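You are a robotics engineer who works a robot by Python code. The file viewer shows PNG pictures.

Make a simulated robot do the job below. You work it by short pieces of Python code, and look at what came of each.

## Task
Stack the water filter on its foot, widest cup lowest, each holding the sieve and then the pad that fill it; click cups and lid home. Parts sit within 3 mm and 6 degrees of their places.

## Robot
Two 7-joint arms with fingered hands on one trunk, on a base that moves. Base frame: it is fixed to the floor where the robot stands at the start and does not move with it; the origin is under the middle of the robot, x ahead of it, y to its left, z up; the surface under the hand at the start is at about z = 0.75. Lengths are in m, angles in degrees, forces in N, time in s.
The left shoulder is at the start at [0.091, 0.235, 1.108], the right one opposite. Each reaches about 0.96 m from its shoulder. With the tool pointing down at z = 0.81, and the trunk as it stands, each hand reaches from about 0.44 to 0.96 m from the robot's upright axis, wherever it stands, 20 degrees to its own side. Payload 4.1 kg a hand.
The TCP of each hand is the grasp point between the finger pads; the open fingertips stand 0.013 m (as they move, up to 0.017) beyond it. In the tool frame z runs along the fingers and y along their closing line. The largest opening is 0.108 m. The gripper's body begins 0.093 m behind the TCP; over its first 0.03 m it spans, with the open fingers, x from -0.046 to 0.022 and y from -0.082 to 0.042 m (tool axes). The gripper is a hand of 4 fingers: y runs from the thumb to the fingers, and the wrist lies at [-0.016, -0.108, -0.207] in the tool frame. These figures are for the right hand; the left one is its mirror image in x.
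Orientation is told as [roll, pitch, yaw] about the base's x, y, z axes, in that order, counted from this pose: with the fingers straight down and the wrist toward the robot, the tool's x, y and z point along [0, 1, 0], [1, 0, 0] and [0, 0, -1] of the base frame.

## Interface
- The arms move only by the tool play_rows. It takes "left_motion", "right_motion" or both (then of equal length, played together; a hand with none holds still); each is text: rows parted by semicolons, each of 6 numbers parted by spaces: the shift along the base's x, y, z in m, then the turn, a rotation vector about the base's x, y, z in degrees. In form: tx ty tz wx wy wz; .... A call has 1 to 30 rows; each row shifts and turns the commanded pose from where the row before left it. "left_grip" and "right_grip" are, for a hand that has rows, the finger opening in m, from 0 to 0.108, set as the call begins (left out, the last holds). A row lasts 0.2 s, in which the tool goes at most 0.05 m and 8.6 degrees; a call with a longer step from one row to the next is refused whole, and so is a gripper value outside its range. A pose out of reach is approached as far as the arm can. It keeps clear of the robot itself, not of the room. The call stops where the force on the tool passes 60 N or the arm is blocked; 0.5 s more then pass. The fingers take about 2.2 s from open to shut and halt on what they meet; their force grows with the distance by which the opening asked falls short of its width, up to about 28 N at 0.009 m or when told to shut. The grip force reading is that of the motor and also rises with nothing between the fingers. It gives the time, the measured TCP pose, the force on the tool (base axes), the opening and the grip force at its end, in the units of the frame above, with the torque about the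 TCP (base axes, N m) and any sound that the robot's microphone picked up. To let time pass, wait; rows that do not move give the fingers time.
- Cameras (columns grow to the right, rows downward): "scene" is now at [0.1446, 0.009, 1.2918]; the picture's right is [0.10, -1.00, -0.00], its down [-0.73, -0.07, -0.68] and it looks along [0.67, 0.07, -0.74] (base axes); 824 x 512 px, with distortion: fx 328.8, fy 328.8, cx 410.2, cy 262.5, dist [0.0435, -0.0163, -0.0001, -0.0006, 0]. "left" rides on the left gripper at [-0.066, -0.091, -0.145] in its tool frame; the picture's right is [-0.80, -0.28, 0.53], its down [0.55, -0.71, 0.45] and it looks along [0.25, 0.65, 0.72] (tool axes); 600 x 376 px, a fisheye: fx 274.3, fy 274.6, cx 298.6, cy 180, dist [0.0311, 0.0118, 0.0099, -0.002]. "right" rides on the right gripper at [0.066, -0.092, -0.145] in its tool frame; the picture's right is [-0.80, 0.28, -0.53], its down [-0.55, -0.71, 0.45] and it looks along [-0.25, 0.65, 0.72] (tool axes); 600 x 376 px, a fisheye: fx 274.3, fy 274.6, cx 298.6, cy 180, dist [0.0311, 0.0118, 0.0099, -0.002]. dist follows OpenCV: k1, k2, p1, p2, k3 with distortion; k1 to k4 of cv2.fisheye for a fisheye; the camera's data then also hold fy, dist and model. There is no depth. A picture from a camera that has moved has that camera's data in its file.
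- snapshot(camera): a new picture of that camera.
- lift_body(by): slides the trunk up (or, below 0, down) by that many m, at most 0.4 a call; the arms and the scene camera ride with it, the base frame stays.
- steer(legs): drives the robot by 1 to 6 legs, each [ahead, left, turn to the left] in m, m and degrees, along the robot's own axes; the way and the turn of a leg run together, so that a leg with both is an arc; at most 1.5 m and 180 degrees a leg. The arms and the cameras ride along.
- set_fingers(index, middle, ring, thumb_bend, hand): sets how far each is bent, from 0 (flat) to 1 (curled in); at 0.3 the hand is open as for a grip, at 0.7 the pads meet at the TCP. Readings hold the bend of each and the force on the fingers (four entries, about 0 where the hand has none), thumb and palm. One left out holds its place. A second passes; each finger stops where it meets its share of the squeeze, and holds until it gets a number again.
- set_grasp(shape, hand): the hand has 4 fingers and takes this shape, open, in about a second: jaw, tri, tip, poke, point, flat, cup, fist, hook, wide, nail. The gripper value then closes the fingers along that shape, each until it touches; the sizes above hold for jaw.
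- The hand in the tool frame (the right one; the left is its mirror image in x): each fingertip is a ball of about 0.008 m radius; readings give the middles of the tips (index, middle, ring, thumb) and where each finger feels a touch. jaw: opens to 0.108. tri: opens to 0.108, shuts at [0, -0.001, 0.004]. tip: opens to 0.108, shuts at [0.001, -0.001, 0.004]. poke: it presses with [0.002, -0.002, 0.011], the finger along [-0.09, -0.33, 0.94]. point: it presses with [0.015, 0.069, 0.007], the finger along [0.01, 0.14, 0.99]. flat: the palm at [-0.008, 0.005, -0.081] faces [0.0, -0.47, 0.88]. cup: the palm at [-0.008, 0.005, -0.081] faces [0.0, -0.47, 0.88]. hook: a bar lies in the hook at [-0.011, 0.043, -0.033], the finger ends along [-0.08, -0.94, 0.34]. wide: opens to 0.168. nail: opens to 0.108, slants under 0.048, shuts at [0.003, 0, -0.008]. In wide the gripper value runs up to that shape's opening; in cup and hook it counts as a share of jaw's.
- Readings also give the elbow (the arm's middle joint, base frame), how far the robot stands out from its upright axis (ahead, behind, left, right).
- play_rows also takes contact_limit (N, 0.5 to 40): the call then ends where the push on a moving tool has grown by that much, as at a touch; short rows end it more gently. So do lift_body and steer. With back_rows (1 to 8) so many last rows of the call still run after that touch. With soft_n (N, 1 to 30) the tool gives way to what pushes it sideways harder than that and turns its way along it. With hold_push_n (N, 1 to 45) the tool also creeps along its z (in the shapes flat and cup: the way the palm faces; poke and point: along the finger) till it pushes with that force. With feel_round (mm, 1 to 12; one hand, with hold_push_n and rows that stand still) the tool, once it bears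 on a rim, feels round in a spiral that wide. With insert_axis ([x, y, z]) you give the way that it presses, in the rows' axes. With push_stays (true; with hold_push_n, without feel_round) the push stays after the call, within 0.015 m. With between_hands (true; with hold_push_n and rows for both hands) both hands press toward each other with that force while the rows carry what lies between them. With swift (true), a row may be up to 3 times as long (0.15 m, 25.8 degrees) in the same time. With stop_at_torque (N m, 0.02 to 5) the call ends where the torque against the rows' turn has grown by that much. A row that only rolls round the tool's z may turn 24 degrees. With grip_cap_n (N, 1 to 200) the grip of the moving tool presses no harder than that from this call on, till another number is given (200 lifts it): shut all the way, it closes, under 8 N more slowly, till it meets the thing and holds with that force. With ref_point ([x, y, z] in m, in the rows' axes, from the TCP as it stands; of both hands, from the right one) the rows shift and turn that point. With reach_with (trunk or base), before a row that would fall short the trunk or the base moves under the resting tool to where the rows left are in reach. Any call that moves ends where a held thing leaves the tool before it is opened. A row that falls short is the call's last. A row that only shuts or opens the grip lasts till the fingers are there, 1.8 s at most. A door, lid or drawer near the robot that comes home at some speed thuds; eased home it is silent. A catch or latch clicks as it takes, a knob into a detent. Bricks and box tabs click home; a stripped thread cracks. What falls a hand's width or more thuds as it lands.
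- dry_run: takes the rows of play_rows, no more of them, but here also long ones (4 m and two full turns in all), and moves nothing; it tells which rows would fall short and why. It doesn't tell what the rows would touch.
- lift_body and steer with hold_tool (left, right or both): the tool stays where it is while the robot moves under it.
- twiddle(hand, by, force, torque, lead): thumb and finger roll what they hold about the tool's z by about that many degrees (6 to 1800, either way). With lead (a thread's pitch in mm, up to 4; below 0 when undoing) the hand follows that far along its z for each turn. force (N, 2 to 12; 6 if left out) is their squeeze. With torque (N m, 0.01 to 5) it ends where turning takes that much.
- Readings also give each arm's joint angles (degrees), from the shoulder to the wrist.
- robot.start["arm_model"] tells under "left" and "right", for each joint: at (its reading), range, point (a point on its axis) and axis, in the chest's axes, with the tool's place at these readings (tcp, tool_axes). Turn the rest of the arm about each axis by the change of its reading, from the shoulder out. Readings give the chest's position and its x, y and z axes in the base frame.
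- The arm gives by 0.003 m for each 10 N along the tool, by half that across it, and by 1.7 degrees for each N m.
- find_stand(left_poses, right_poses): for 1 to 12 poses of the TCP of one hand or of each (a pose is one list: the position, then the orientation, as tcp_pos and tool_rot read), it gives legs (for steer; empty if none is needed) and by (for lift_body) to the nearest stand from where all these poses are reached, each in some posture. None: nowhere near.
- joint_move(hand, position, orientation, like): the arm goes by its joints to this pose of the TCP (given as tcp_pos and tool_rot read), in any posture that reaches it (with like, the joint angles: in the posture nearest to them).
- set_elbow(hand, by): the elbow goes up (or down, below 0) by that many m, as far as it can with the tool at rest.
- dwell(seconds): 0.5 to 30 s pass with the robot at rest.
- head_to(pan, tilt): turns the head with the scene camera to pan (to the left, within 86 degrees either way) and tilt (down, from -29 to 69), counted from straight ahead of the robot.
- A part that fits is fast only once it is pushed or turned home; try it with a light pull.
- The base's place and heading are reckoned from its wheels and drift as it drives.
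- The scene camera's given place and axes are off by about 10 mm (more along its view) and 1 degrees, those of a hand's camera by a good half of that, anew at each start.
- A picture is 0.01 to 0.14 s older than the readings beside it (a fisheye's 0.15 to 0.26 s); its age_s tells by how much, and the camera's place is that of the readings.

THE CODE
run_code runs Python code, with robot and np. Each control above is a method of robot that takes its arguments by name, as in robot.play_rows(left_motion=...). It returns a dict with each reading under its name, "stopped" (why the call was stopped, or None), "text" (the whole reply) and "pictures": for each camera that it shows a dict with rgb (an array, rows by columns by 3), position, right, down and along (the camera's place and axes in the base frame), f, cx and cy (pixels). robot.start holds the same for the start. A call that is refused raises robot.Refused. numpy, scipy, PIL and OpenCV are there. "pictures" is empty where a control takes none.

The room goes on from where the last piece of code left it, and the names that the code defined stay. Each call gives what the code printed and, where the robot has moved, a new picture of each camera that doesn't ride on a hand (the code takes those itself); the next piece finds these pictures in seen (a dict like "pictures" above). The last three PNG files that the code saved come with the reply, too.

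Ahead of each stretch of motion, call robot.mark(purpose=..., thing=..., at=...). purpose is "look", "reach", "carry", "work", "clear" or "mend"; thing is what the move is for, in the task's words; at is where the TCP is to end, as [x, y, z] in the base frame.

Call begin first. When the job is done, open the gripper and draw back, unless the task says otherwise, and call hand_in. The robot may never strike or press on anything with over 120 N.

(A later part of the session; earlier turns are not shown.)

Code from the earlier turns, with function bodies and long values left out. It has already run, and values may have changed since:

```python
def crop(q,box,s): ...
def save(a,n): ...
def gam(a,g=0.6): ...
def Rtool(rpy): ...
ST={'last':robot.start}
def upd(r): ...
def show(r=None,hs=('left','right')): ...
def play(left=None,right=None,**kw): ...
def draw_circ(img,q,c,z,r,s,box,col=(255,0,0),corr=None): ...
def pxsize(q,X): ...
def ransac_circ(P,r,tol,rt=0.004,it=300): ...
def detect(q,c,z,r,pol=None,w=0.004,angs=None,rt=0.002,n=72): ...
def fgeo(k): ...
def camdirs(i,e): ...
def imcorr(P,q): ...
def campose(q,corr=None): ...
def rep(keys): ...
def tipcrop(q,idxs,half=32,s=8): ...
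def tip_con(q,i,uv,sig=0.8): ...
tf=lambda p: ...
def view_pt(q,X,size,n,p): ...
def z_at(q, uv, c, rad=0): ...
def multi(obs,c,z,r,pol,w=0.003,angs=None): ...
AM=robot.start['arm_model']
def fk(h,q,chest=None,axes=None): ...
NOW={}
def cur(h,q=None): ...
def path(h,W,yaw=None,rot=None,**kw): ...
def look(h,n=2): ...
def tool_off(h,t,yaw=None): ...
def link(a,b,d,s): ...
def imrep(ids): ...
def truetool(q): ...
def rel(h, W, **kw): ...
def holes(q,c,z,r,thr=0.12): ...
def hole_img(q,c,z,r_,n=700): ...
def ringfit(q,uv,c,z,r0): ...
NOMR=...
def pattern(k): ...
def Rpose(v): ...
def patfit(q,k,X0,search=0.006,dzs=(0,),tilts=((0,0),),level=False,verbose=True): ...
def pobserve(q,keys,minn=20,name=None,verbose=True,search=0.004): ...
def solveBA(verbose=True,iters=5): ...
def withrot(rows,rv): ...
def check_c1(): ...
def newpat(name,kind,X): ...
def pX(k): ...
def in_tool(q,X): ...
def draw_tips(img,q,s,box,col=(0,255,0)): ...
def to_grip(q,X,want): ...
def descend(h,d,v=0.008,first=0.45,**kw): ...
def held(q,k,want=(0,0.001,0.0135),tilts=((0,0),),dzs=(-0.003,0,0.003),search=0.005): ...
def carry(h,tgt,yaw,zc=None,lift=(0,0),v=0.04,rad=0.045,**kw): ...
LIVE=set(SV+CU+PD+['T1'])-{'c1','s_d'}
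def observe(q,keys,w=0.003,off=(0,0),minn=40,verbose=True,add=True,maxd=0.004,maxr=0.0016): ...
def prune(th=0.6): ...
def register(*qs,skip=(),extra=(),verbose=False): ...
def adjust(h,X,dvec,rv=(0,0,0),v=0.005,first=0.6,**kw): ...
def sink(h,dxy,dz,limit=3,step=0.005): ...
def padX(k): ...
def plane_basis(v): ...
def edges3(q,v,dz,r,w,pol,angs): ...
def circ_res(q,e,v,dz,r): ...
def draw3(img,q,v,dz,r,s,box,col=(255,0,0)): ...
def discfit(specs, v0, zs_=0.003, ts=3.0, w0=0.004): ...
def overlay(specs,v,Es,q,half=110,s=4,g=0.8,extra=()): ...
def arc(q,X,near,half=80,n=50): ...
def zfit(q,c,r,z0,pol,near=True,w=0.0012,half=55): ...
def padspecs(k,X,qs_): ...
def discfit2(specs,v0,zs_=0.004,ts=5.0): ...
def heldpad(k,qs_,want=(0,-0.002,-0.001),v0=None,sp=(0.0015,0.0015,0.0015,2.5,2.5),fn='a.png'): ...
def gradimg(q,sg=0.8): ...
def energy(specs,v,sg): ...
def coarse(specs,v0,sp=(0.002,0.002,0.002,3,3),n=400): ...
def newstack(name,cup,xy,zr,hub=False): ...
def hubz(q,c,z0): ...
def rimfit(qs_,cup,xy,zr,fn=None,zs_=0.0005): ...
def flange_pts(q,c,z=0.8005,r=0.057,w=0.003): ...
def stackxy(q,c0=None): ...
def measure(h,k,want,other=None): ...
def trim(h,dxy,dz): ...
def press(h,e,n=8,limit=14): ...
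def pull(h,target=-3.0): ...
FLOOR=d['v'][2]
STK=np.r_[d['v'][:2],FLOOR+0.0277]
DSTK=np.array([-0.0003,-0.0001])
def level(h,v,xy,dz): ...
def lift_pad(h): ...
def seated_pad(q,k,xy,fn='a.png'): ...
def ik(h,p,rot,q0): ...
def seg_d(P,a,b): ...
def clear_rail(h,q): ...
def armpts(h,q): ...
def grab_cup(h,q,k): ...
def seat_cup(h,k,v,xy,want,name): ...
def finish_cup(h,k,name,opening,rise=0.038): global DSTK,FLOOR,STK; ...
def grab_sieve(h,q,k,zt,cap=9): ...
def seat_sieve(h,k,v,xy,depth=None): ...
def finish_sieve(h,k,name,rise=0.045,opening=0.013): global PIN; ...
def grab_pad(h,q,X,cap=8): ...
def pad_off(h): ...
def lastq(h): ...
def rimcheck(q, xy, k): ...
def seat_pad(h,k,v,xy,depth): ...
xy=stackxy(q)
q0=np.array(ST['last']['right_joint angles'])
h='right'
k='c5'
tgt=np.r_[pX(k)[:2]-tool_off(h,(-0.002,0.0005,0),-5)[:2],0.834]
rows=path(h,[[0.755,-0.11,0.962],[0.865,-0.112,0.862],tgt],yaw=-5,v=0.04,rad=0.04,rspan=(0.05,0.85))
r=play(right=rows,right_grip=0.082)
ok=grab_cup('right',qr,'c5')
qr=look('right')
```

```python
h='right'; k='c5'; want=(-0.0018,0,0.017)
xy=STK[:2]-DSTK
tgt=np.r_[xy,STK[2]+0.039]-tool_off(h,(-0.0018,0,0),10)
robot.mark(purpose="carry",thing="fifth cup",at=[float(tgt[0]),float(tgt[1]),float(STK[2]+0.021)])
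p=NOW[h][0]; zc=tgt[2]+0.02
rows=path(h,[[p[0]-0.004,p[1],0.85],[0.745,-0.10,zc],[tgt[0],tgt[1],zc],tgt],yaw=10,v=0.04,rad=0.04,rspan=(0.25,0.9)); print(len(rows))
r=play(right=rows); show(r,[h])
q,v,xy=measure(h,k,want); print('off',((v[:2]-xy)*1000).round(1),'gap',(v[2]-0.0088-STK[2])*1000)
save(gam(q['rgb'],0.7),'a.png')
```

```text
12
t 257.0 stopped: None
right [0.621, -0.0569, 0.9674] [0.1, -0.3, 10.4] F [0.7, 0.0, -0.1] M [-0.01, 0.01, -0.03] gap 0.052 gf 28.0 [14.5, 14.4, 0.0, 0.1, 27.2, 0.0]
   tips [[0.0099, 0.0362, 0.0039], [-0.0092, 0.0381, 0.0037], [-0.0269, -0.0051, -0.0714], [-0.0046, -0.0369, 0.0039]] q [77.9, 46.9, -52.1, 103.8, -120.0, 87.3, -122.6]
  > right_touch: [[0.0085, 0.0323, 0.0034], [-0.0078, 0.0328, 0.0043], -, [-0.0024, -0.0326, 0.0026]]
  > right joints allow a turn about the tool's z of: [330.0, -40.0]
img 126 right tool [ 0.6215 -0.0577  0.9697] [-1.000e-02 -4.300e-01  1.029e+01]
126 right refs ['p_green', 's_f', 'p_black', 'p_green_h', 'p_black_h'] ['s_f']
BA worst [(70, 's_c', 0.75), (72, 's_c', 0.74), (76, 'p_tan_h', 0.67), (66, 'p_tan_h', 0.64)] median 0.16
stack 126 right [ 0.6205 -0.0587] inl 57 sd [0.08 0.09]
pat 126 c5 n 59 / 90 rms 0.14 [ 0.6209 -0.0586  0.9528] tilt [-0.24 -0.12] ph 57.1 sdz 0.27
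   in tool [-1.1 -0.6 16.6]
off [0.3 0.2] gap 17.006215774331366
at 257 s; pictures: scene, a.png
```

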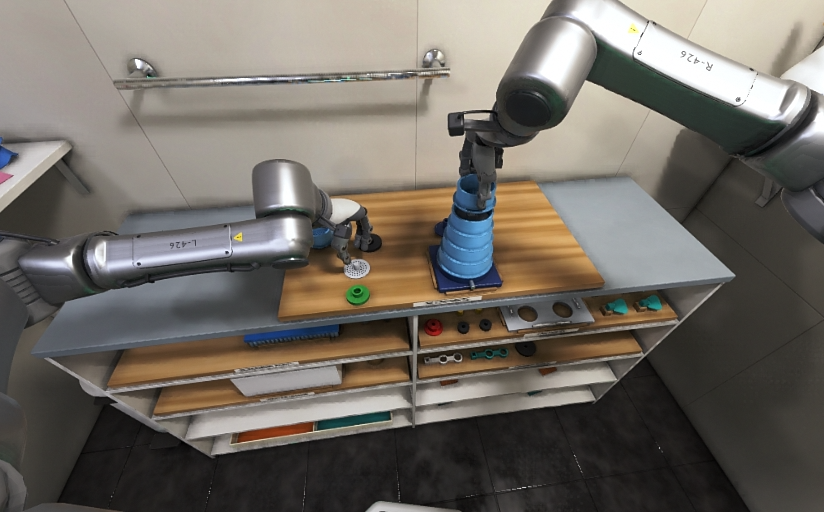

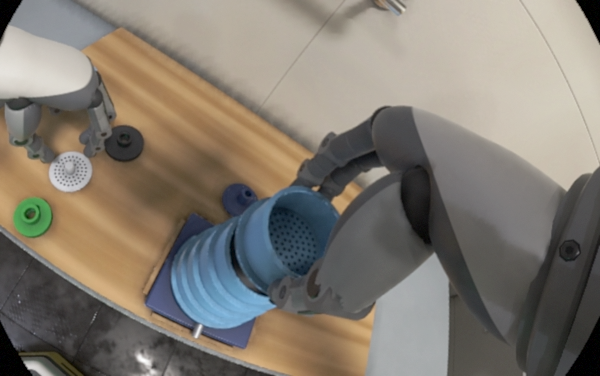

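```python
want=(-0.0011,-0.0006,0.0166)
q,v,xy,sn=seat_cup(h,k,v,xy,want,'fifth cup'); print(sn)
save(gam(crop(q,(170,130,410,376),4),0.7),'a.png')
```

```text
img 127 right tool [ 0.6201 -0.055   0.9536] [ 0.15 -0.38 10.38]
127 right refs ['p_green', 's_f', 'p_black', 'p_green_h', 'p_black_h'] ['s_f']
BA worst [(70, 's_c', 0.75), (72, 's_c', 0.74), (76, 'p_tan_h', 0.67), (66, 'p_tan_h', 0.64)] median 0.16
stack 127 right [ 0.6204 -0.0584] inl 58 sd [0.08 0.08]
pat 127 c5 n 57 / 90 rms 0.12 [ 0.6199 -0.0578  0.9367] tilt [0.23 0.25] ph 56.4 sdz 0.27
   in tool [-1.4 -0.6 16.9]
off [-0.5  0.6] gap 1.0
t 260.9 stopped: stopped in row 8 (right hand): the force on the tool changed by as much as was asked; the commanded pose now lies on the row's line, as far along as the tool got
right [0.6181, -0.0559, 0.9488] [0.0, -0.6, 10.5] F [0.7, -1.5, 1.6] M [-0.03, 0.03, 0.01] gap 0.0521 gf 27.8 [14.8, 15.0, 0.1, 0.0, 27.7, 0.1]
   tips [[0.0093, 0.0358, 0.0039], [-0.0092, 0.0381, 0.0037], [-0.0269, -0.0051, -0.0714], [-0.0046, -0.0369, 0.0039]] q [76.5, 46.7, -53.4, 104.6, -121.8, 85.9, -121.6]
  > right_touch: [[0.0076, 0.0322, 0.004], [-0.0076, 0.0334, 0.0047], -, [-0.0023, -0.0325, 0.0029]]
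  > right joints allow a turn about the tool's z of: [330.0, -40.0]
  > heard: snap
  > stopped in row 8 (right hand): the force on the tool changed by as much as was asked; the commanded pose now lies on the row's line, as far along as the tool got
img 128 right tool [ 0.6204 -0.0555  0.9485] [-0.03 -0.61 10.5 ]
128 right refs ['p_green', 's_f', 'p_black', 'p_green_h', 'p_black_h'] ['s_f']
BA worst [(70, 's_c', 0.75), (72, 's_c', 0.74), (76, 'p_tan_h', 0.67), (66, 'p_tan_h', 0.64)] median 0.16
stack 128 right [ 0.6207 -0.0583] inl 59 sd [0.08 0.09]
pat 128 c5 n 57 / 90 rms 0.12 [ 0.6205 -0.0582  0.9316] tilt [-0.19 -0.04] ph 56.4 sdz 0.25
   in tool [-1.7 -0.8 16.7]
off [-0.2  0.2] floor above rim 4.6
True
at 261 s; pictures: scene, a.png
```

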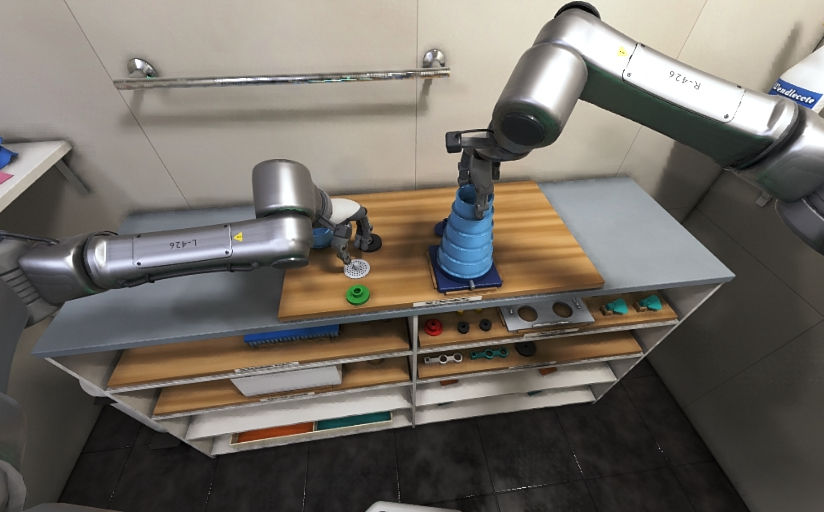

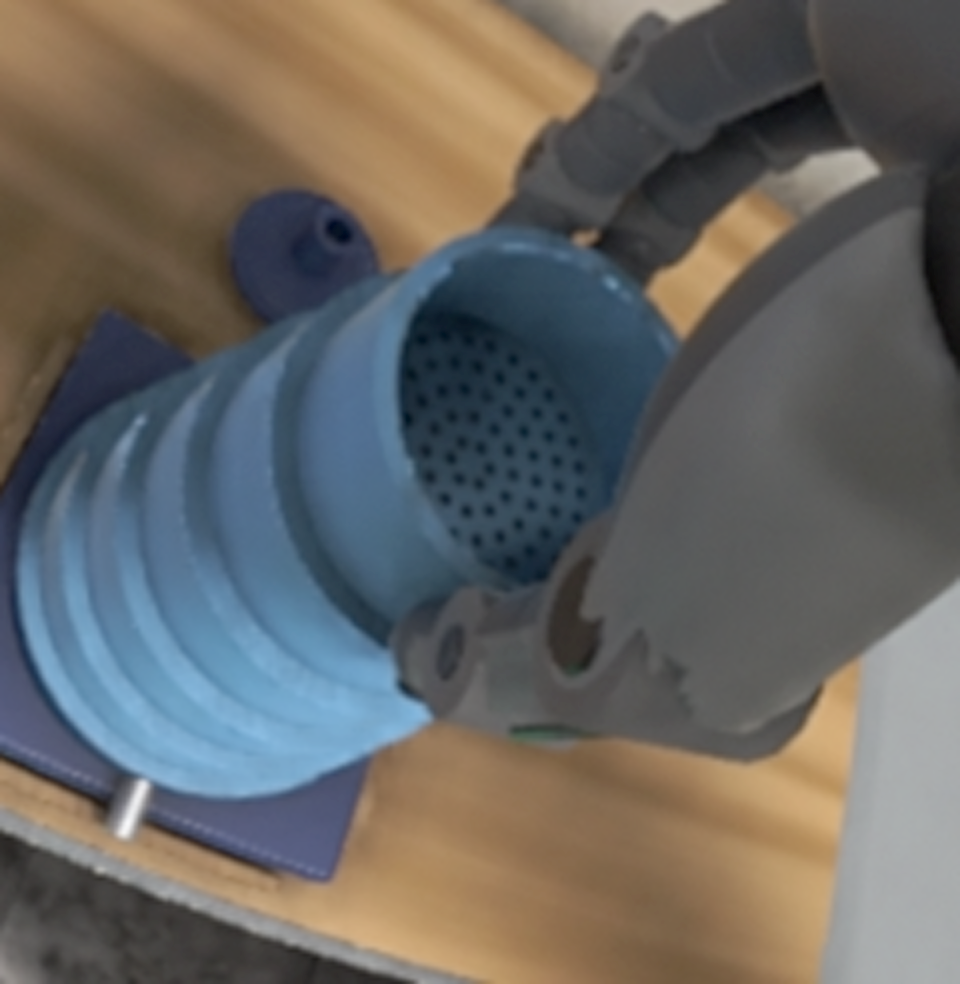

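```python
qr=finish_cup('right','c5','fifth cup',0.078); print(FLOOR,STK,DSTK)
save(gam(crop(qr,(170,130,410,376),4),0.7),'a.png')
```

```text
pull 2.3 mm [-0.35, -1.0, -1.66] [] None
t 263.9 stopped: None
right [0.6182, -0.0572, 0.9482] [0.0, -0.1, 10.5] F [-0.7, 0.3, -0.3] M [-0.05, -0.01, -0.01] gap 0.079 gf 0.0 [0.1, 0.0, 0.0, 0.0, 0.0, 0.0]
   tips [[0.0088, 0.0476, 0.0047], [-0.0095, 0.0473, 0.0059], [-0.0268, -0.0087, -0.0601], [-0.0052, -0.0475, 0.0029]] q [76.6, 46.5, -53.4, 104.3, -121.3, 86.1, -121.7]
  > left_mean force: [0.22, 0.16, -0.05]
  > right_mean force: [0.0, -0.5, -0.34]
  > right joints allow a turn about the tool's z of: [330.0, -40.0]
img 129 right tool [ 0.6221 -0.0568  0.9848] [ 0.05 -0.18 10.41]
129 right refs ['p_green', 's_f', 'p_black', 'p_green_h', 'p_black_h'] ['s_f']
BA worst [(70, 's_c', 0.75), (72, 's_c', 0.74), (76, 'p_tan_h', 0.67), (66, 'p_tan_h', 0.64)] median 0.16
stack 129 right [ 0.6207 -0.0582] inl 59 sd [0.08 0.1 ]
pat 129 c5 n 65 / 90 rms 0.08 [ 0.6205 -0.0582  0.9313] tilt [-0.    0.21] ph 56.4 sdz 0.32
pitch 32.0
0.9312926999045459 [ 0.6205132  -0.05822359  0.9589927 ] [-1.40514389e-04 -6.83549775e-05]
at 266 s; pictures: scene, a.png
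```

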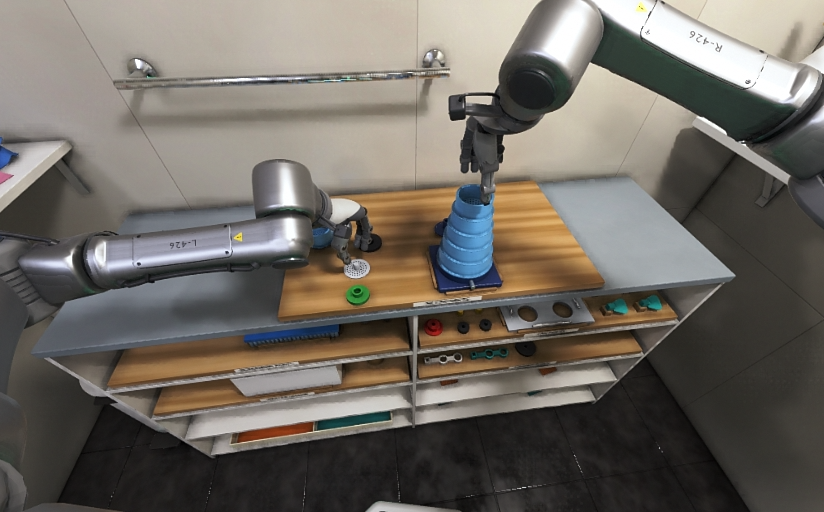

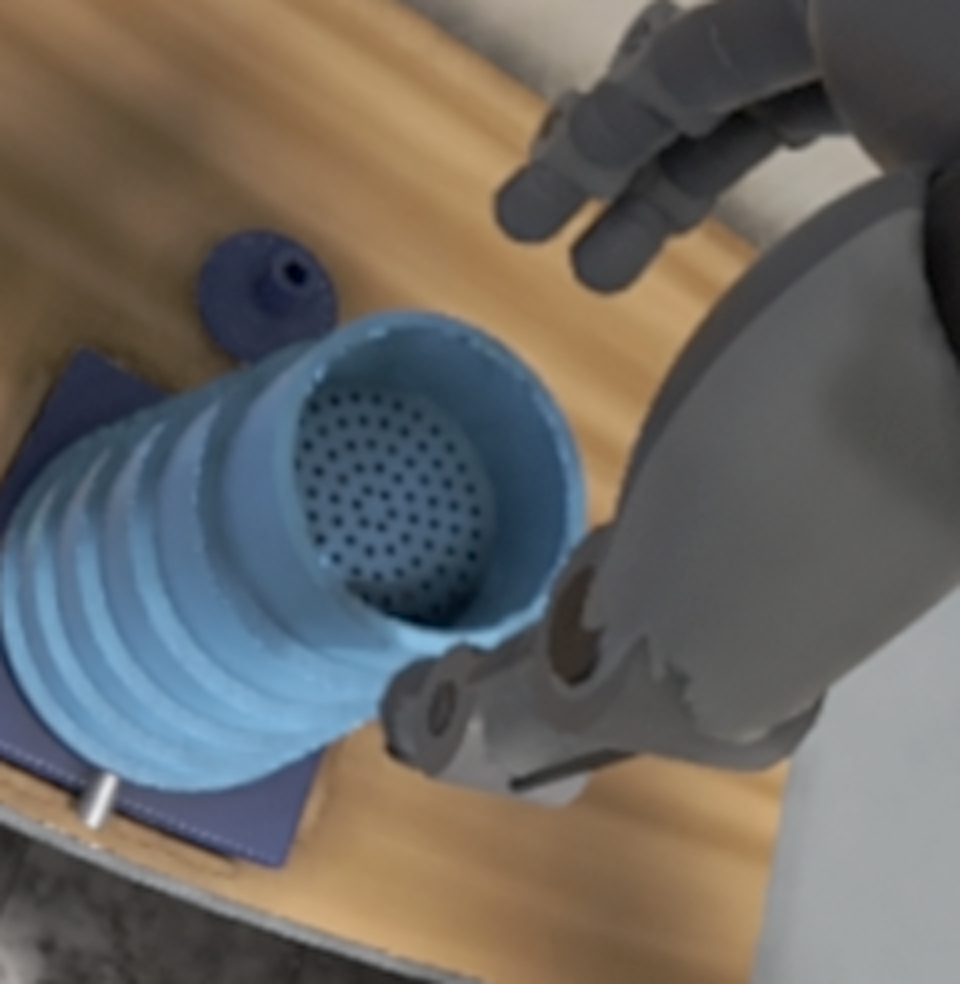

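```python
q0=np.array(ST['last']['left_joint angles'])
def stackclear(h,p,yaw,qq):
    R=Rtool([0,0,yaw]); s=-1 if h=='left' else 1
    cam=np.array(p)+R@[0.066*s,-0.091,-0.145]; wr=np.array(p)+R@[-0.016*s,-0.108,-0.207]
    P,a=armpts(h,qq); A=np.array([0.6205,-0.058,0.77]); B=np.array([0.6205,-0.058,0.995])
    return 'cam',round(np.linalg.norm(cam[:2]-A[:2])*1000),'wrist',round(np.linalg.norm(wr[:2]-A[:2])*1000),'arm',round(seg_d(P,A,B).min()*1000)
for yaw in (-85,-95,-105):
    qq=q0.copy(); print('yaw',yaw)
    for u,p in [(0.3,(0.66,0.08,0.95)),(0.6,(0.70,0.03,0.9)),(1,(0.735,-0.05,0.85)),(1,(0.749,-0.084,0.82)),(1,(0.749,-0.084,0.786))]:
        y=-25+u*(yaw+25); qq=ik('left',np.array(p),[0,0,y],qq); print(p,qq.round(0),clear_rail('left',qq),stackclear('left',p,y,qq))
```

```text
yaw -85
(0.66, 0.08, 0.95) [ 68.  49. -52. 112.  68. -71.  31.] (141, 216, array([-0.89, -0.35, -0.31])) ('cam', 168, 'wrist', 225, 'arm', 202)
(0.7, 0.03, 0.9) [ 69.  39. -54.  95.  76. -66.   4.] (84, 155, array([-0.9 , -0.43, -0.04])) ('cam', 137, 'wrist', 195, 'arm', 159)
(0.735, -0.05, 0.85) [ 74.  21. -51.  64.  89. -70. -35.] (26, 97, array([-0.77, -0.53,  0.35])) ('cam', 101, 'wrist', 168, 'arm', 131)
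(0.749, -0.084, 0.82) [ 76.  13. -52.  52.  89. -68. -41.] (39, 92, array([-0.7 , -0.59,  0.4 ])) ('cam', 80, 'wrist', 158, 'arm', 108)
(0.749, -0.084, 0.786) [ 74.  12. -53.  48.  88. -66. -44.] (65, 93, array([-0.66, -0.62,  0.42])) ('cam', 80, 'wrist', 158, 'arm', 94)
yaw -95
(0.66, 0.08, 0.95) [ 68.  49. -52. 111.  70. -71.  27.] (138, 212, array([-0.89, -0.36, -0.27])) ('cam', 173, 'wrist', 228, 'arm', 203)
(0.7, 0.03, 0.9) [ 69.  38. -52.  92.  81. -67.  -5.] (72, 144, array([-0.89, -0.45,  0.05])) ('cam', 147, 'wrist', 201, 'arm', 162)
(0.735, -0.05, 0.85) [ 76.  17. -48.  56.  93. -77. -50.] (14, 81, array([-0.7 , -0.55,  0.46])) ('cam', 119, 'wrist', 181, 'arm', 146)
(0.749, -0.084, 0.82) [ 80.   8. -48.  37.  93. -75. -59.] (32, 79, array([-0.58, -0.64,  0.52])) ('cam', 100, 'wrist', 173, 'arm', 116)
(0.749, -0.084, 0.786) [ 79.   5. -48.  30.  93. -73. -64.] (60, 81, array([-0.5 , -0.68,  0.54])) ('cam', 100, 'wrist', 173, 'arm', 101)
yaw -105
(0.66, 0.08, 0.95) [ 68.  49. -51. 110.  72. -71.  23.] (136, 206, array([-0.9 , -0.37, -0.23])) ('cam', 178, 'wrist', 231, 'arm', 204)
(0.7, 0.03, 0.9) [ 69.  37. -50.  90.  85. -70. -13.] (61, 133, array([-0.88, -0.46,  0.14])) ('cam', 156, 'wrist', 206, 'arm', 164)
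(0.735, -0.05, 0.85) [ 79.  13. -46.  44.  95. -84. -65.] (4, 68, array([-0.6 , -0.59,  0.54])) ('cam', 135, 'wrist', 191, 'arm', 152)
(0.749, -0.084, 0.82) [ 85.   2. -41.  21.  91. -82. -76.] (31, 77, array([-0.43, -0.69,  0.58])) ('cam', 118, 'wrist', 187, 'arm', 114)
(0.749, -0.084, 0.786) [ 82.   1. -42.  21.  91. -79. -78.] (58, 81, array([-0.41, -0.7 ,  0.58])) ('cam', 118, 'wrist', 187, 'arm', 97)
at 266 s; pictures: none, as the robot has not moved
```

```python
h='right'; tgt=np.array([0.60,-0.29,0.97])
robot.mark(purpose="clear",thing="fifth cup",at=[float(x) for x in tgt])
rows=path(h,[[0.615,-0.15,0.99],tgt],yaw=12,v=0.04,rad=0.05)
r=play(right=rows); show(r,[h])
ql=look('left'); qr=look('right'); register(ql,qr); stackxy(qr)
print('s_f in left',(in_tool(ql,pX('s_f'))*1000).round(1))
save(gam(ql['rgb'],0.7),'a.png'); save(gam(qr['rgb'],0.7),'b.png')
```

```text
t 268.4 stopped: None
right [0.598, -0.2866, 0.972] [0.0, -0.6, 12.5] F [-0.1, 0.3, 0.3] M [0.03, -0.01, -0.05] gap 0.0787 gf 0.0 [0.0, 0.1, 0.0, 0.0, 0.0, 0.0]
   tips [[0.0088, 0.0476, 0.0047], [-0.0095, 0.0473, 0.0059], [-0.0268, -0.0087, -0.0601], [-0.0052, -0.0475, 0.0029]] q [60.5, 79.3, -42.7, 108.3, -102.9, 69.6, -147.7]
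  > right joints allow a turn about the tool's z of: [340.0, -10.0]
img 130 left tool [0.5947 0.1705 0.8198] [  0.53  -0.05 -19.83]
img 131 right tool [ 0.5992 -0.2875  0.9715] [ 0.07 -0.62 12.35]
130 left refs ['c6', 'p_green', 's_f', 's_c', 'p_black', 'p_green_h'] ['s_f']
131 right refs ['s_f', 's_c', 'p_black'] []
BA worst [(70, 's_c', 0.75), (72, 's_c', 0.74), (76, 'p_tan_h', 0.67), (66, 'p_tan_h', 0.64)] median 0.16
stack 131 right [ 0.6205 -0.0579] inl 60 sd [0.09 0.09]
s_f in left [-0.9 -1.7 45.8]
at 268 s; pictures: scene, a.png, b.png
```

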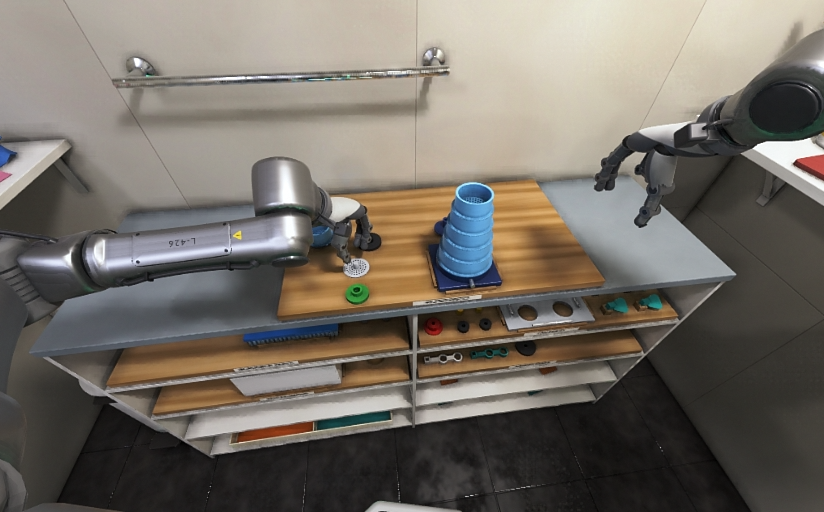

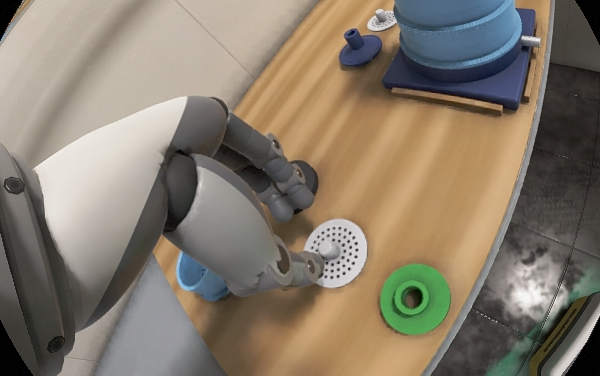

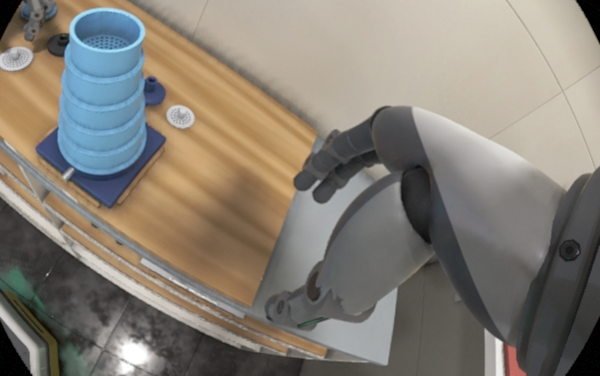

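```python
def grab_sieve(h,q,k,zt,cap=6.5,reg=True):
    d=to_grip(q,pX(k),(0.0 ,0.0008,zt)); print('descend',(d*1000).round(1))
    r=play(**{h:rel(h,[[d[0],d[1],d[2]*0.45],d],v=0.007,rad=0.005)},contact_limit=3); show(r,[h])
    if r['stopped'] and r[h+'_tcp_pos'][2]>0.792: return False
    q=look(h); register(q); t=in_tool(q,pX(k)); print('in tool',(t*1000).round(1))
    d=np.zeros(3)
    if t[2]>zt+0.0018 or abs(t[0])>0.003 or t[2]<zt-0.001: d=to_grip(q,pX(k),(0.0,0.0008,zt))
    r=play(**{h:[np.r_[d/2,0,0,0]]*2+[[0]*6]*6,h+'_grip':0.0},grip_cap_n=cap); show(r,[h]); LIVE.discard(k); cur(h)
    ff=r[h+'_finger forces']; return ff[4]>2 and ff[0]>1 and ff[1]>1
h='left'; k='s_f'
robot.mark(purpose="reach",thing="sieve for the fifth cup",at=[float(pX(k)[0]),float(pX(k)[1]),0.786])
ok=grab_sieve(h,ql,k,0.0115); print(ok)
q=look(h); d=held(q,k,want=(0,0.001,0.012)); save(gam(crop(q,(190,130,430,376),4),0.7),'a.png')
```

```text
descend [ -2.5   0.3 -34.3]
t 270.4 stopped: None
left [0.5934, 0.1678, 0.7868] [0.4, -0.1, -19.9] F [0.4, -0.1, -0.1] M [-0.01, -0.02, 0.01] gap 0.0293 gf 0.1 [0.0, 0.0, 0.0, 0.0, 0.0, 0.0]
   tips [[-0.0099, 0.0238, 0.004], [0.0086, 0.0241, 0.004], [0.0269, -0.0085, -0.0605], [0.0023, -0.0242, 0.0036]] q [46.2, 57.4, -60.5, 126.3, 35.3, -69.7, 59.9]
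  > left joints allow a turn about the tool's z of: [230.0, -100.0]
img 132 left tool [0.5916 0.169  0.786 ] [  0.36  -0.14 -19.89]
132 left refs ['c6', 'p_green', 's_f', 'p_green_h'] ['s_f']
BA worst [(70, 's_c', 0.75), (72, 's_c', 0.74), (76, 'p_tan_h', 0.68), (66, 'p_tan_h', 0.64)] median 0.16
in tool [-0.5  1.6 13.2]
t 273.5 stopped: None
left [0.5936, 0.1688, 0.7868] [0.4, -0.2, -19.9] F [-0.6, 0.3, 0.8] M [0.02, 0.0, -0.01] gap 0.0 gf 6.6 [3.7, 4.9, 0.0, 0.1, 6.5, 0.0]
   tips [[-0.0096, 0.0086, 0.0049], [0.0083, 0.0101, 0.0037], [0.0267, -0.0047, -0.0711], [-0.0009, -0.0093, 0.0042]] q [46.1, 57.4, -60.4, 126.3, 35.2, -69.6, 59.8]
  > left_mean force: [0.02, -0.05, 0.27]
  > left_touch: [[-0.0045, 0.0079, 0.0047], [0.0052, 0.0062, 0.0045], -, [-0.001, -0.0024, 0.0037]]
  > right_mean force: [0.04, 0.03, 0.13]
  > left joints allow a turn about the tool's z of: [230.0, -100.0]
True
img 133 left tool [0.5915 0.1696 0.7861] [  0.38  -0.2  -19.88]
pat 133 s_f n 20 / 54 rms 0.08 [0.5959 0.1677 0.7744] tilt [-0.17 -0.15] ph 22.9 sdz 0.36
   in tool [-0.4  4.7 11.7]
at 274 s; pictures: scene, a.png
```

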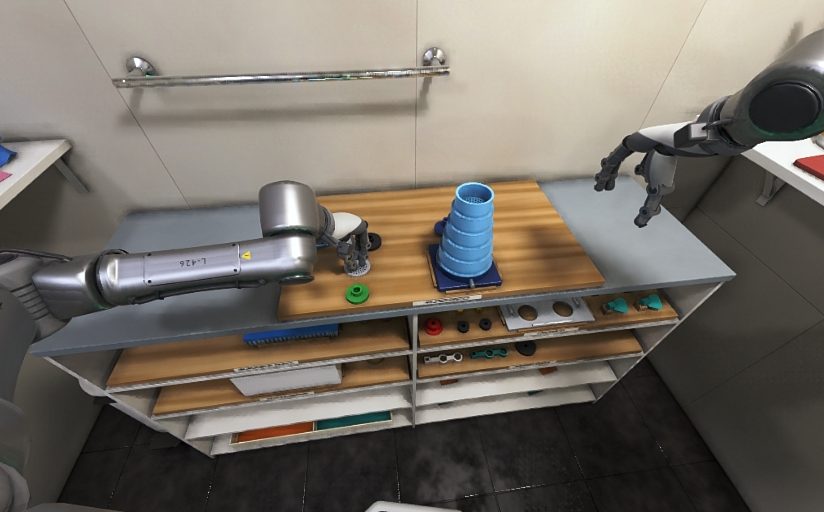

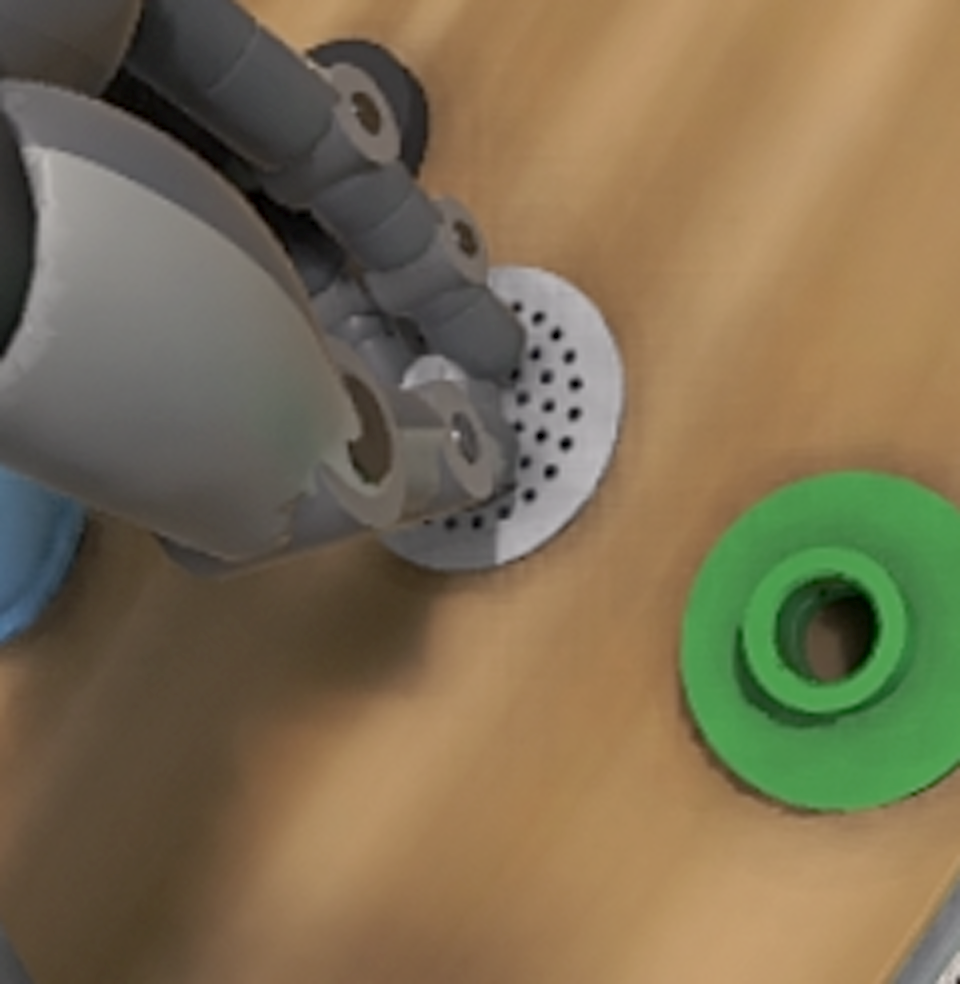

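```python
want=(-0.0004,0.0047,0.0117); xy=STK[:2]
tgt=np.r_[xy,STK[2]+0.026]-tool_off(h,(want[0],want[1],0),-25)
robot.mark(purpose="carry",thing="sieve for the fifth cup",at=[float(tgt[0]),float(tgt[1]),float(STK[2]+0.004)])
p=NOW[h][0]; zc=tgt[2]+0.018
rows=path(h,[[p[0],p[1]-0.003,0.85],[0.607,0.085,zc],[tgt[0],tgt[1],zc],tgt],yaw=-25,v=0.04,rad=0.04,rspan=(0.2,0.9)); print(len(rows))
r=play(left=rows); show(r,[h])
q,v,xy=measure(h,k,want,other='right'); print('off',((v[:2]-xy-DSTK)*1000).round(1),'gap',(v[2]-0.003-STK[2])*1000)
save(gam(q['rgb'],0.7),'a.png'); save(gam(crop(lastq('right'),(30,0,230,130),5),0.8),'b.png')
```

```text
12
t 277.2 stopped: None
left [0.6187, -0.0575, 0.9869] [0.4, -0.3, -24.6] F [0.7, -0.1, 0.2] M [0.01, 0.04, -0.02] gap 0.0007 gf 6.5 [3.9, 4.8, 0.0, 0.0, 5.9, 0.0]
   tips [[-0.0096, 0.0086, 0.0049], [0.0083, 0.0101, 0.0037], [0.0267, -0.0047, -0.0711], [-0.0013, -0.0099, 0.0035]] q [79.7, 33.0, -59.6, 113.8, 54.8, -88.4, 67.0]
  > left_touch: [[-0.0052, 0.0075, 0.0053], [0.0051, 0.0077, 0.0044], -, [-0.0008, -0.0015, 0.0042]]
  > left joints allow a turn about the tool's z of: [160.0, -140.0]
img 134 left tool [ 0.617  -0.0569  0.9851] [  0.39  -0.22 -24.74]
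img 135 right tool [ 0.5982 -0.2884  0.9714] [ 0.1  -0.55 12.34]
134 left refs ['p_black', 'p_black_h'] []
135 right refs ['s_c', 'p_black', 'p_black_h'] []
BA worst [(70, 's_c', 0.75), (72, 's_c', 0.74), (76, 'p_tan_h', 0.68), (66, 'p_tan_h', 0.64)] median 0.16
stack 134 left [ 0.6201 -0.0583] inl 60 sd [0.08 0.09]
pat 134 s_f n 20 / 54 rms 0.09 [ 0.621  -0.0588  0.9736] tilt [0.24 1.04] ph 18.4 sdz 0.37
   in tool [-0.4  4.5 11.6]
off [ 1.  -0.5] gap 11.606026613976695
at 277 s; pictures: scene, a.png, b.png
```

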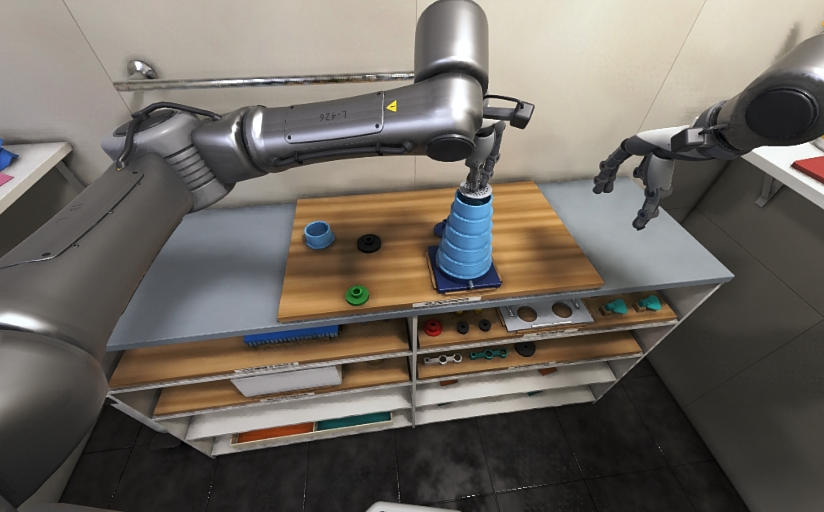

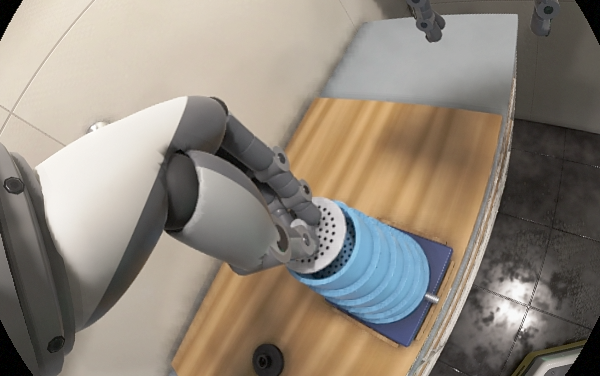

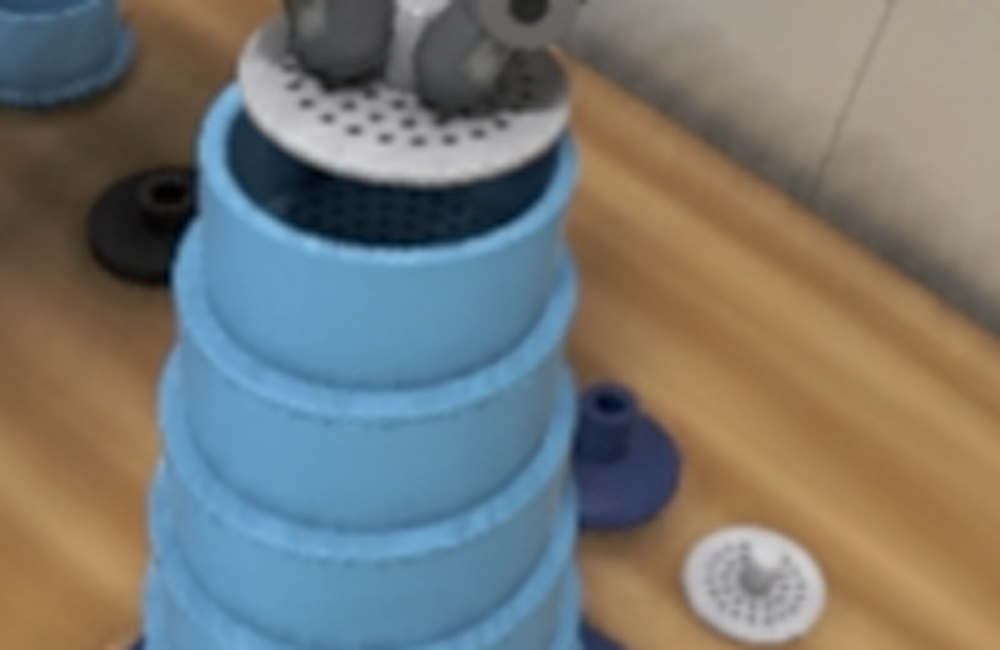

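```python
def seat_sieve(h,k,v,xy,depth=None):
    R,p=truetool(lastq(h)); want=R.T@(v[:3]-p)
    vv=v.copy(); vv[3:5]*=0 if np.degrees(np.linalg.norm(v[3:5]))<2 else 0.7
    gap=v[2]-0.003-STK[2]; r=level(h,vv,xy+DSTK,-(gap-0.0035))
    for it in range(2):
        q,v,xy=measure(h,k,want); rimcheck(q,xy+DSTK,k); e=xy+DSTK-v[:2]; gap=v[2]-0.003-STK[2]; print('off',(-e*1000).round(1),'gap',round(gap*1000,1))
        if np.linalg.norm(e)<0.0014 or it==1: break
        trim(h,e,-max(0,min(0.003,gap-0.002)))
    if np.linalg.norm(e)>0.0015: print('not aligned'); return q,v,xy
    zt=FLOOR+0.003 if depth is None else STK[2]-depth
    r=sink(h,e,zt-v[2]-0.0005,step=0.003,limit=2.5); show(r,[h])
    q,v,xy=measure(h,k,want); print('off',((v[:2]-xy-DSTK)*1000).round(1),'top below rim',round((STK[2]-v[2])*1000,1)); return q,v,xy
print(NOMR); rimcheck(q,xy+DSTK,k)
q,v,xy=seat_sieve(h,k,v,xy,depth=0.007)
save(gam(crop(q,(190,130,430,376),4),0.7),'a.png'); qr=look('right'); save(gam(crop(qr,(30,0,230,130),5),0.8),'b.png')
```

```text
{'s_d': 0.048, 's_a': 0.043000000000000003, 's_b': 0.038, 's_e': 0.033, 's_f': 0.028, 's_c': 0.023, 'c1': 0.049, 'c2': 0.044000000000000004, 'c3': 0.039, 'c4': 0.034, 'c5': 0.029, 'c6': 0.024, 'p_white': 0.048, 'p_tan': 0.043000000000000003, 'p_orange': 0.038, 'p_grey': 0.033, 'p_black': 0.028, 'p_green': 0.023}
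   rim says [-0.1  0.1] inl 49
img 136 left tool [ 0.6176 -0.0558  0.9754] [  0.44  -0.12 -24.65]
136 left refs ['p_black', 'p_black_h'] []
BA worst [(70, 's_c', 0.75), (72, 's_c', 0.74), (76, 'p_tan_h', 0.68), (66, 'p_tan_h', 0.64)] median 0.16
stack 136 left [ 0.6207 -0.0584] inl 59 sd [0.07 0.08]
pat 136 s_f n 20 / 54 rms 0.08 [ 0.6215 -0.0574  0.9642] tilt [0.46 1.1 ] ph 18.6 sdz 0.36
   in tool [-0.4  4.4 11.4]
   rim says [-0.3 -0.1] inl 49
off [0.9 1.1] gap 2.2
img 137 left tool [ 0.6168 -0.0553  0.9759] [  0.49  -0.08 -24.64]
137 left refs ['p_black', 'p_black_h'] []
BA worst [(70, 's_c', 0.75), (72, 's_c', 0.74), (76, 'p_tan_h', 0.68), (66, 'p_tan_h', 0.64)] median 0.16
stack 137 left [ 0.6206 -0.0581] inl 60 sd [0.07 0.09]
pat 137 s_f n 20 / 54 rms 0.10 [ 0.6207 -0.0577  0.964 ] tilt [0.05 1.15] ph 18.7 sdz 0.37
   in tool [-0.4  4.5 11.7]
   rim says [-0.  -0.1] inl 48
off [0.3 0.5] gap 2.0
t 280.4 stopped: stopped in row 5 (left hand): the force on the tool changed by as much as was asked; the commanded pose now lies on the row's line, as far along as the tool got
left [0.6178, -0.0575, 0.9718] [0.4, -0.3, -24.6] F [0.8, 0.3, -1.1] M [-0.01, -0.02, 0.0] gap 0.0014 gf 6.3 [4.1, 5.7, 0.0, 0.0, 5.2, 0.0]
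   tips [[-0.0096, 0.0086, 0.0049], [0.0103, 0.0101, 0.004], [0.0267, -0.0047, -0.0711], [-0.0013, -0.0099, 0.0035]] q [78.3, 32.9, -60.5, 114.5, 53.1, -88.0, 67.5]
  > left_touch: [[-0.0042, 0.0059, 0.0052], [0.0046, 0.0072, 0.0048], -, [-0.0015, -0.0013, 0.0035]]
  > left joints allow a turn about the tool's z of: [210.0, -140.0]
  > stopped in row 5 (left hand): the force on the tool changed by as much as was asked; the commanded pose now lies on the row's line, as far along as the tool got
img 138 left tool [ 0.6143 -0.0557  0.9711] [  0.37  -0.22 -24.6 ]
138 left refs ['p_black', 'p_black_h'] []
BA worst [(70, 's_c', 0.75), (72, 's_c', 0.74), (76, 'p_tan_h', 0.68), (66, 'p_tan_h', 0.64)] median 0.16
stack 138 left [ 0.6201 -0.0584] inl 59 sd [0.07 0.08]
pat 138 s_f n 20 / 54 rms 0.12 [ 0.6189 -0.0582  0.9596] tilt [-0.32  0.56] ph 18.7 sdz 0.38
   in tool [-0.4  4.6 11.6]
off [-1.1  0.3] top below rim -0.6
img 139 right tool [ 0.5982 -0.2883  0.9712] [ 0.1  -0.53 12.34]
at 280 s; pictures: scene, a.png, b.png
```

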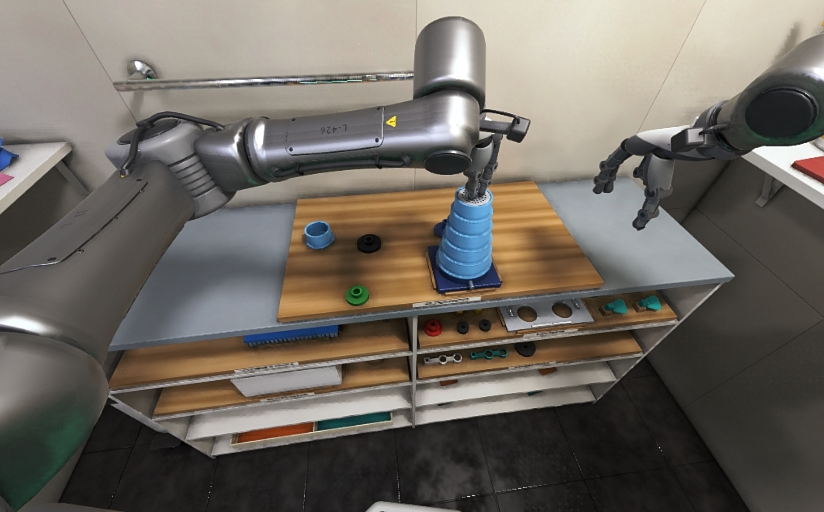

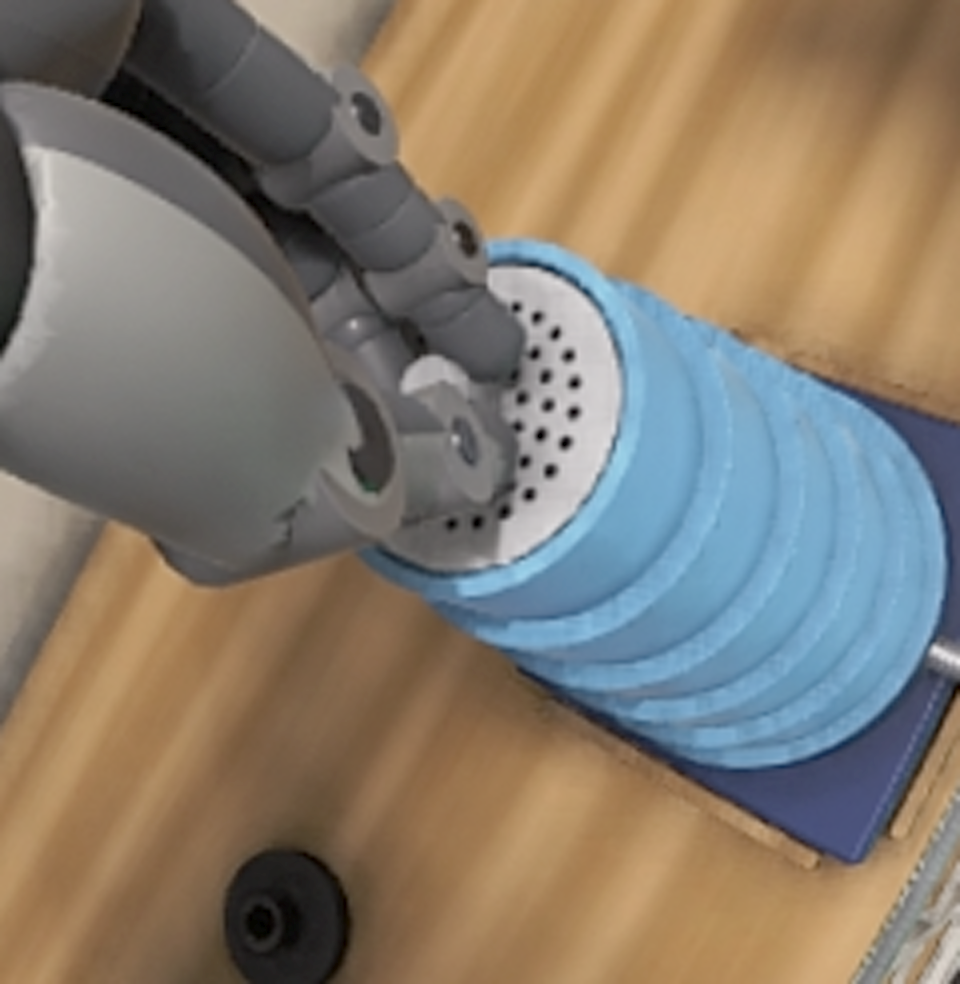

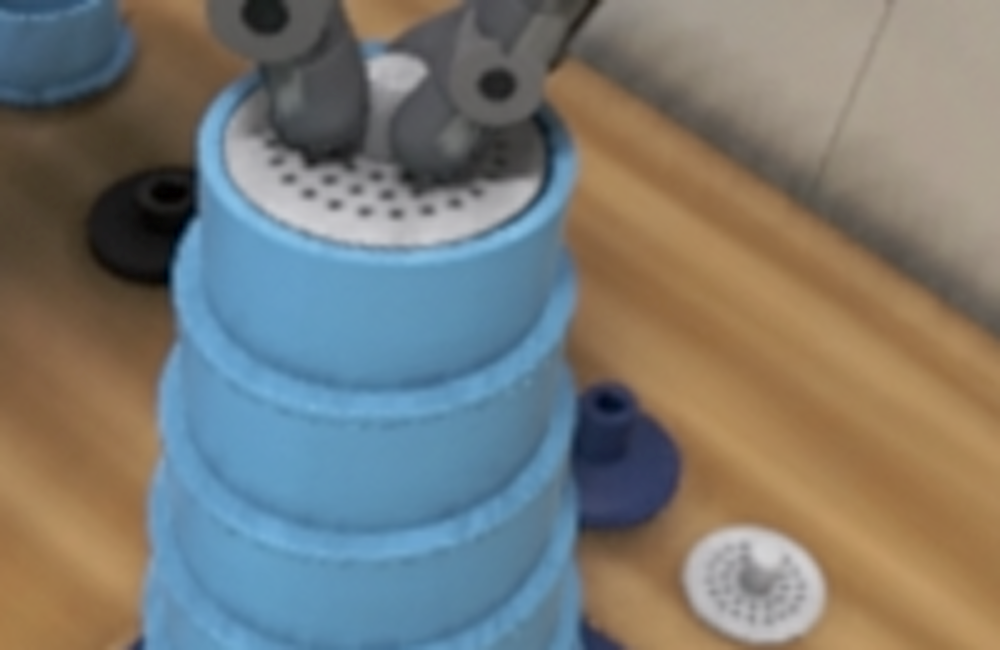

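```python
r=sink(h,np.array([0.0009,-0.0002]),-0.0062,step=0.0025,limit=3); show(r,[h])
q,v,xy=measure(h,k,want); print('off',((v[:2]-xy-DSTK)*1000).round(1),'top below rim',round((STK[2]-v[2])*1000,1))
qr=look('right'); save(gam(crop(qr,(30,0,230,130),5),0.8),'b.png')
```

```text
t 281.5 stopped: None
left [0.6171, -0.0581, 0.9661] [0.4, -0.3, -24.6] F [-0.1, 0.8, -1.1] M [0.01, -0.03, 0.02] gap 0.0002 gf 4.4 [3.6, 5.3, 0.1, 0.0, 4.4, 0.1]
   tips [[-0.0096, 0.0086, 0.0049], [0.0103, 0.0101, 0.004], [0.027, -0.005, -0.0691], [-0.0009, -0.0087, 0.0041]] q [77.8, 32.6, -60.9, 114.3, 52.4, -87.6, 67.5]
  > left_touch: [[-0.0049, 0.006, 0.0048], [0.0047, 0.0076, 0.0053], -, [-0.0009, -0.0027, 0.0048]]
  > left joints allow a turn about the tool's z of: [210.0, -140.0]
img 140 left tool [ 0.6161 -0.0576  0.9648] [  0.43  -0.1  -24.7 ]
140 left refs ['p_black', 'p_black_h'] []
BA worst [(70, 's_c', 0.75), (72, 's_c', 0.74), (76, 'p_tan_h', 0.68), (66, 'p_tan_h', 0.64)] median 0.16
stack 140 left [ 0.6204 -0.0583] inl 60 sd [0.07 0.08]
pat 140 s_f n 20 / 54 rms 0.11 [ 0.6199 -0.0591  0.9534] tilt [ 0.17 -0.25] ph 17.9 sdz 0.39
   in tool [-0.3  4.4 11.5]
off [-0.4 -0.7] top below rim 5.6
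img 141 right tool [ 0.5982 -0.2884  0.9713] [ 0.1  -0.54 12.34]
at 281 s; pictures: scene, b.png
```

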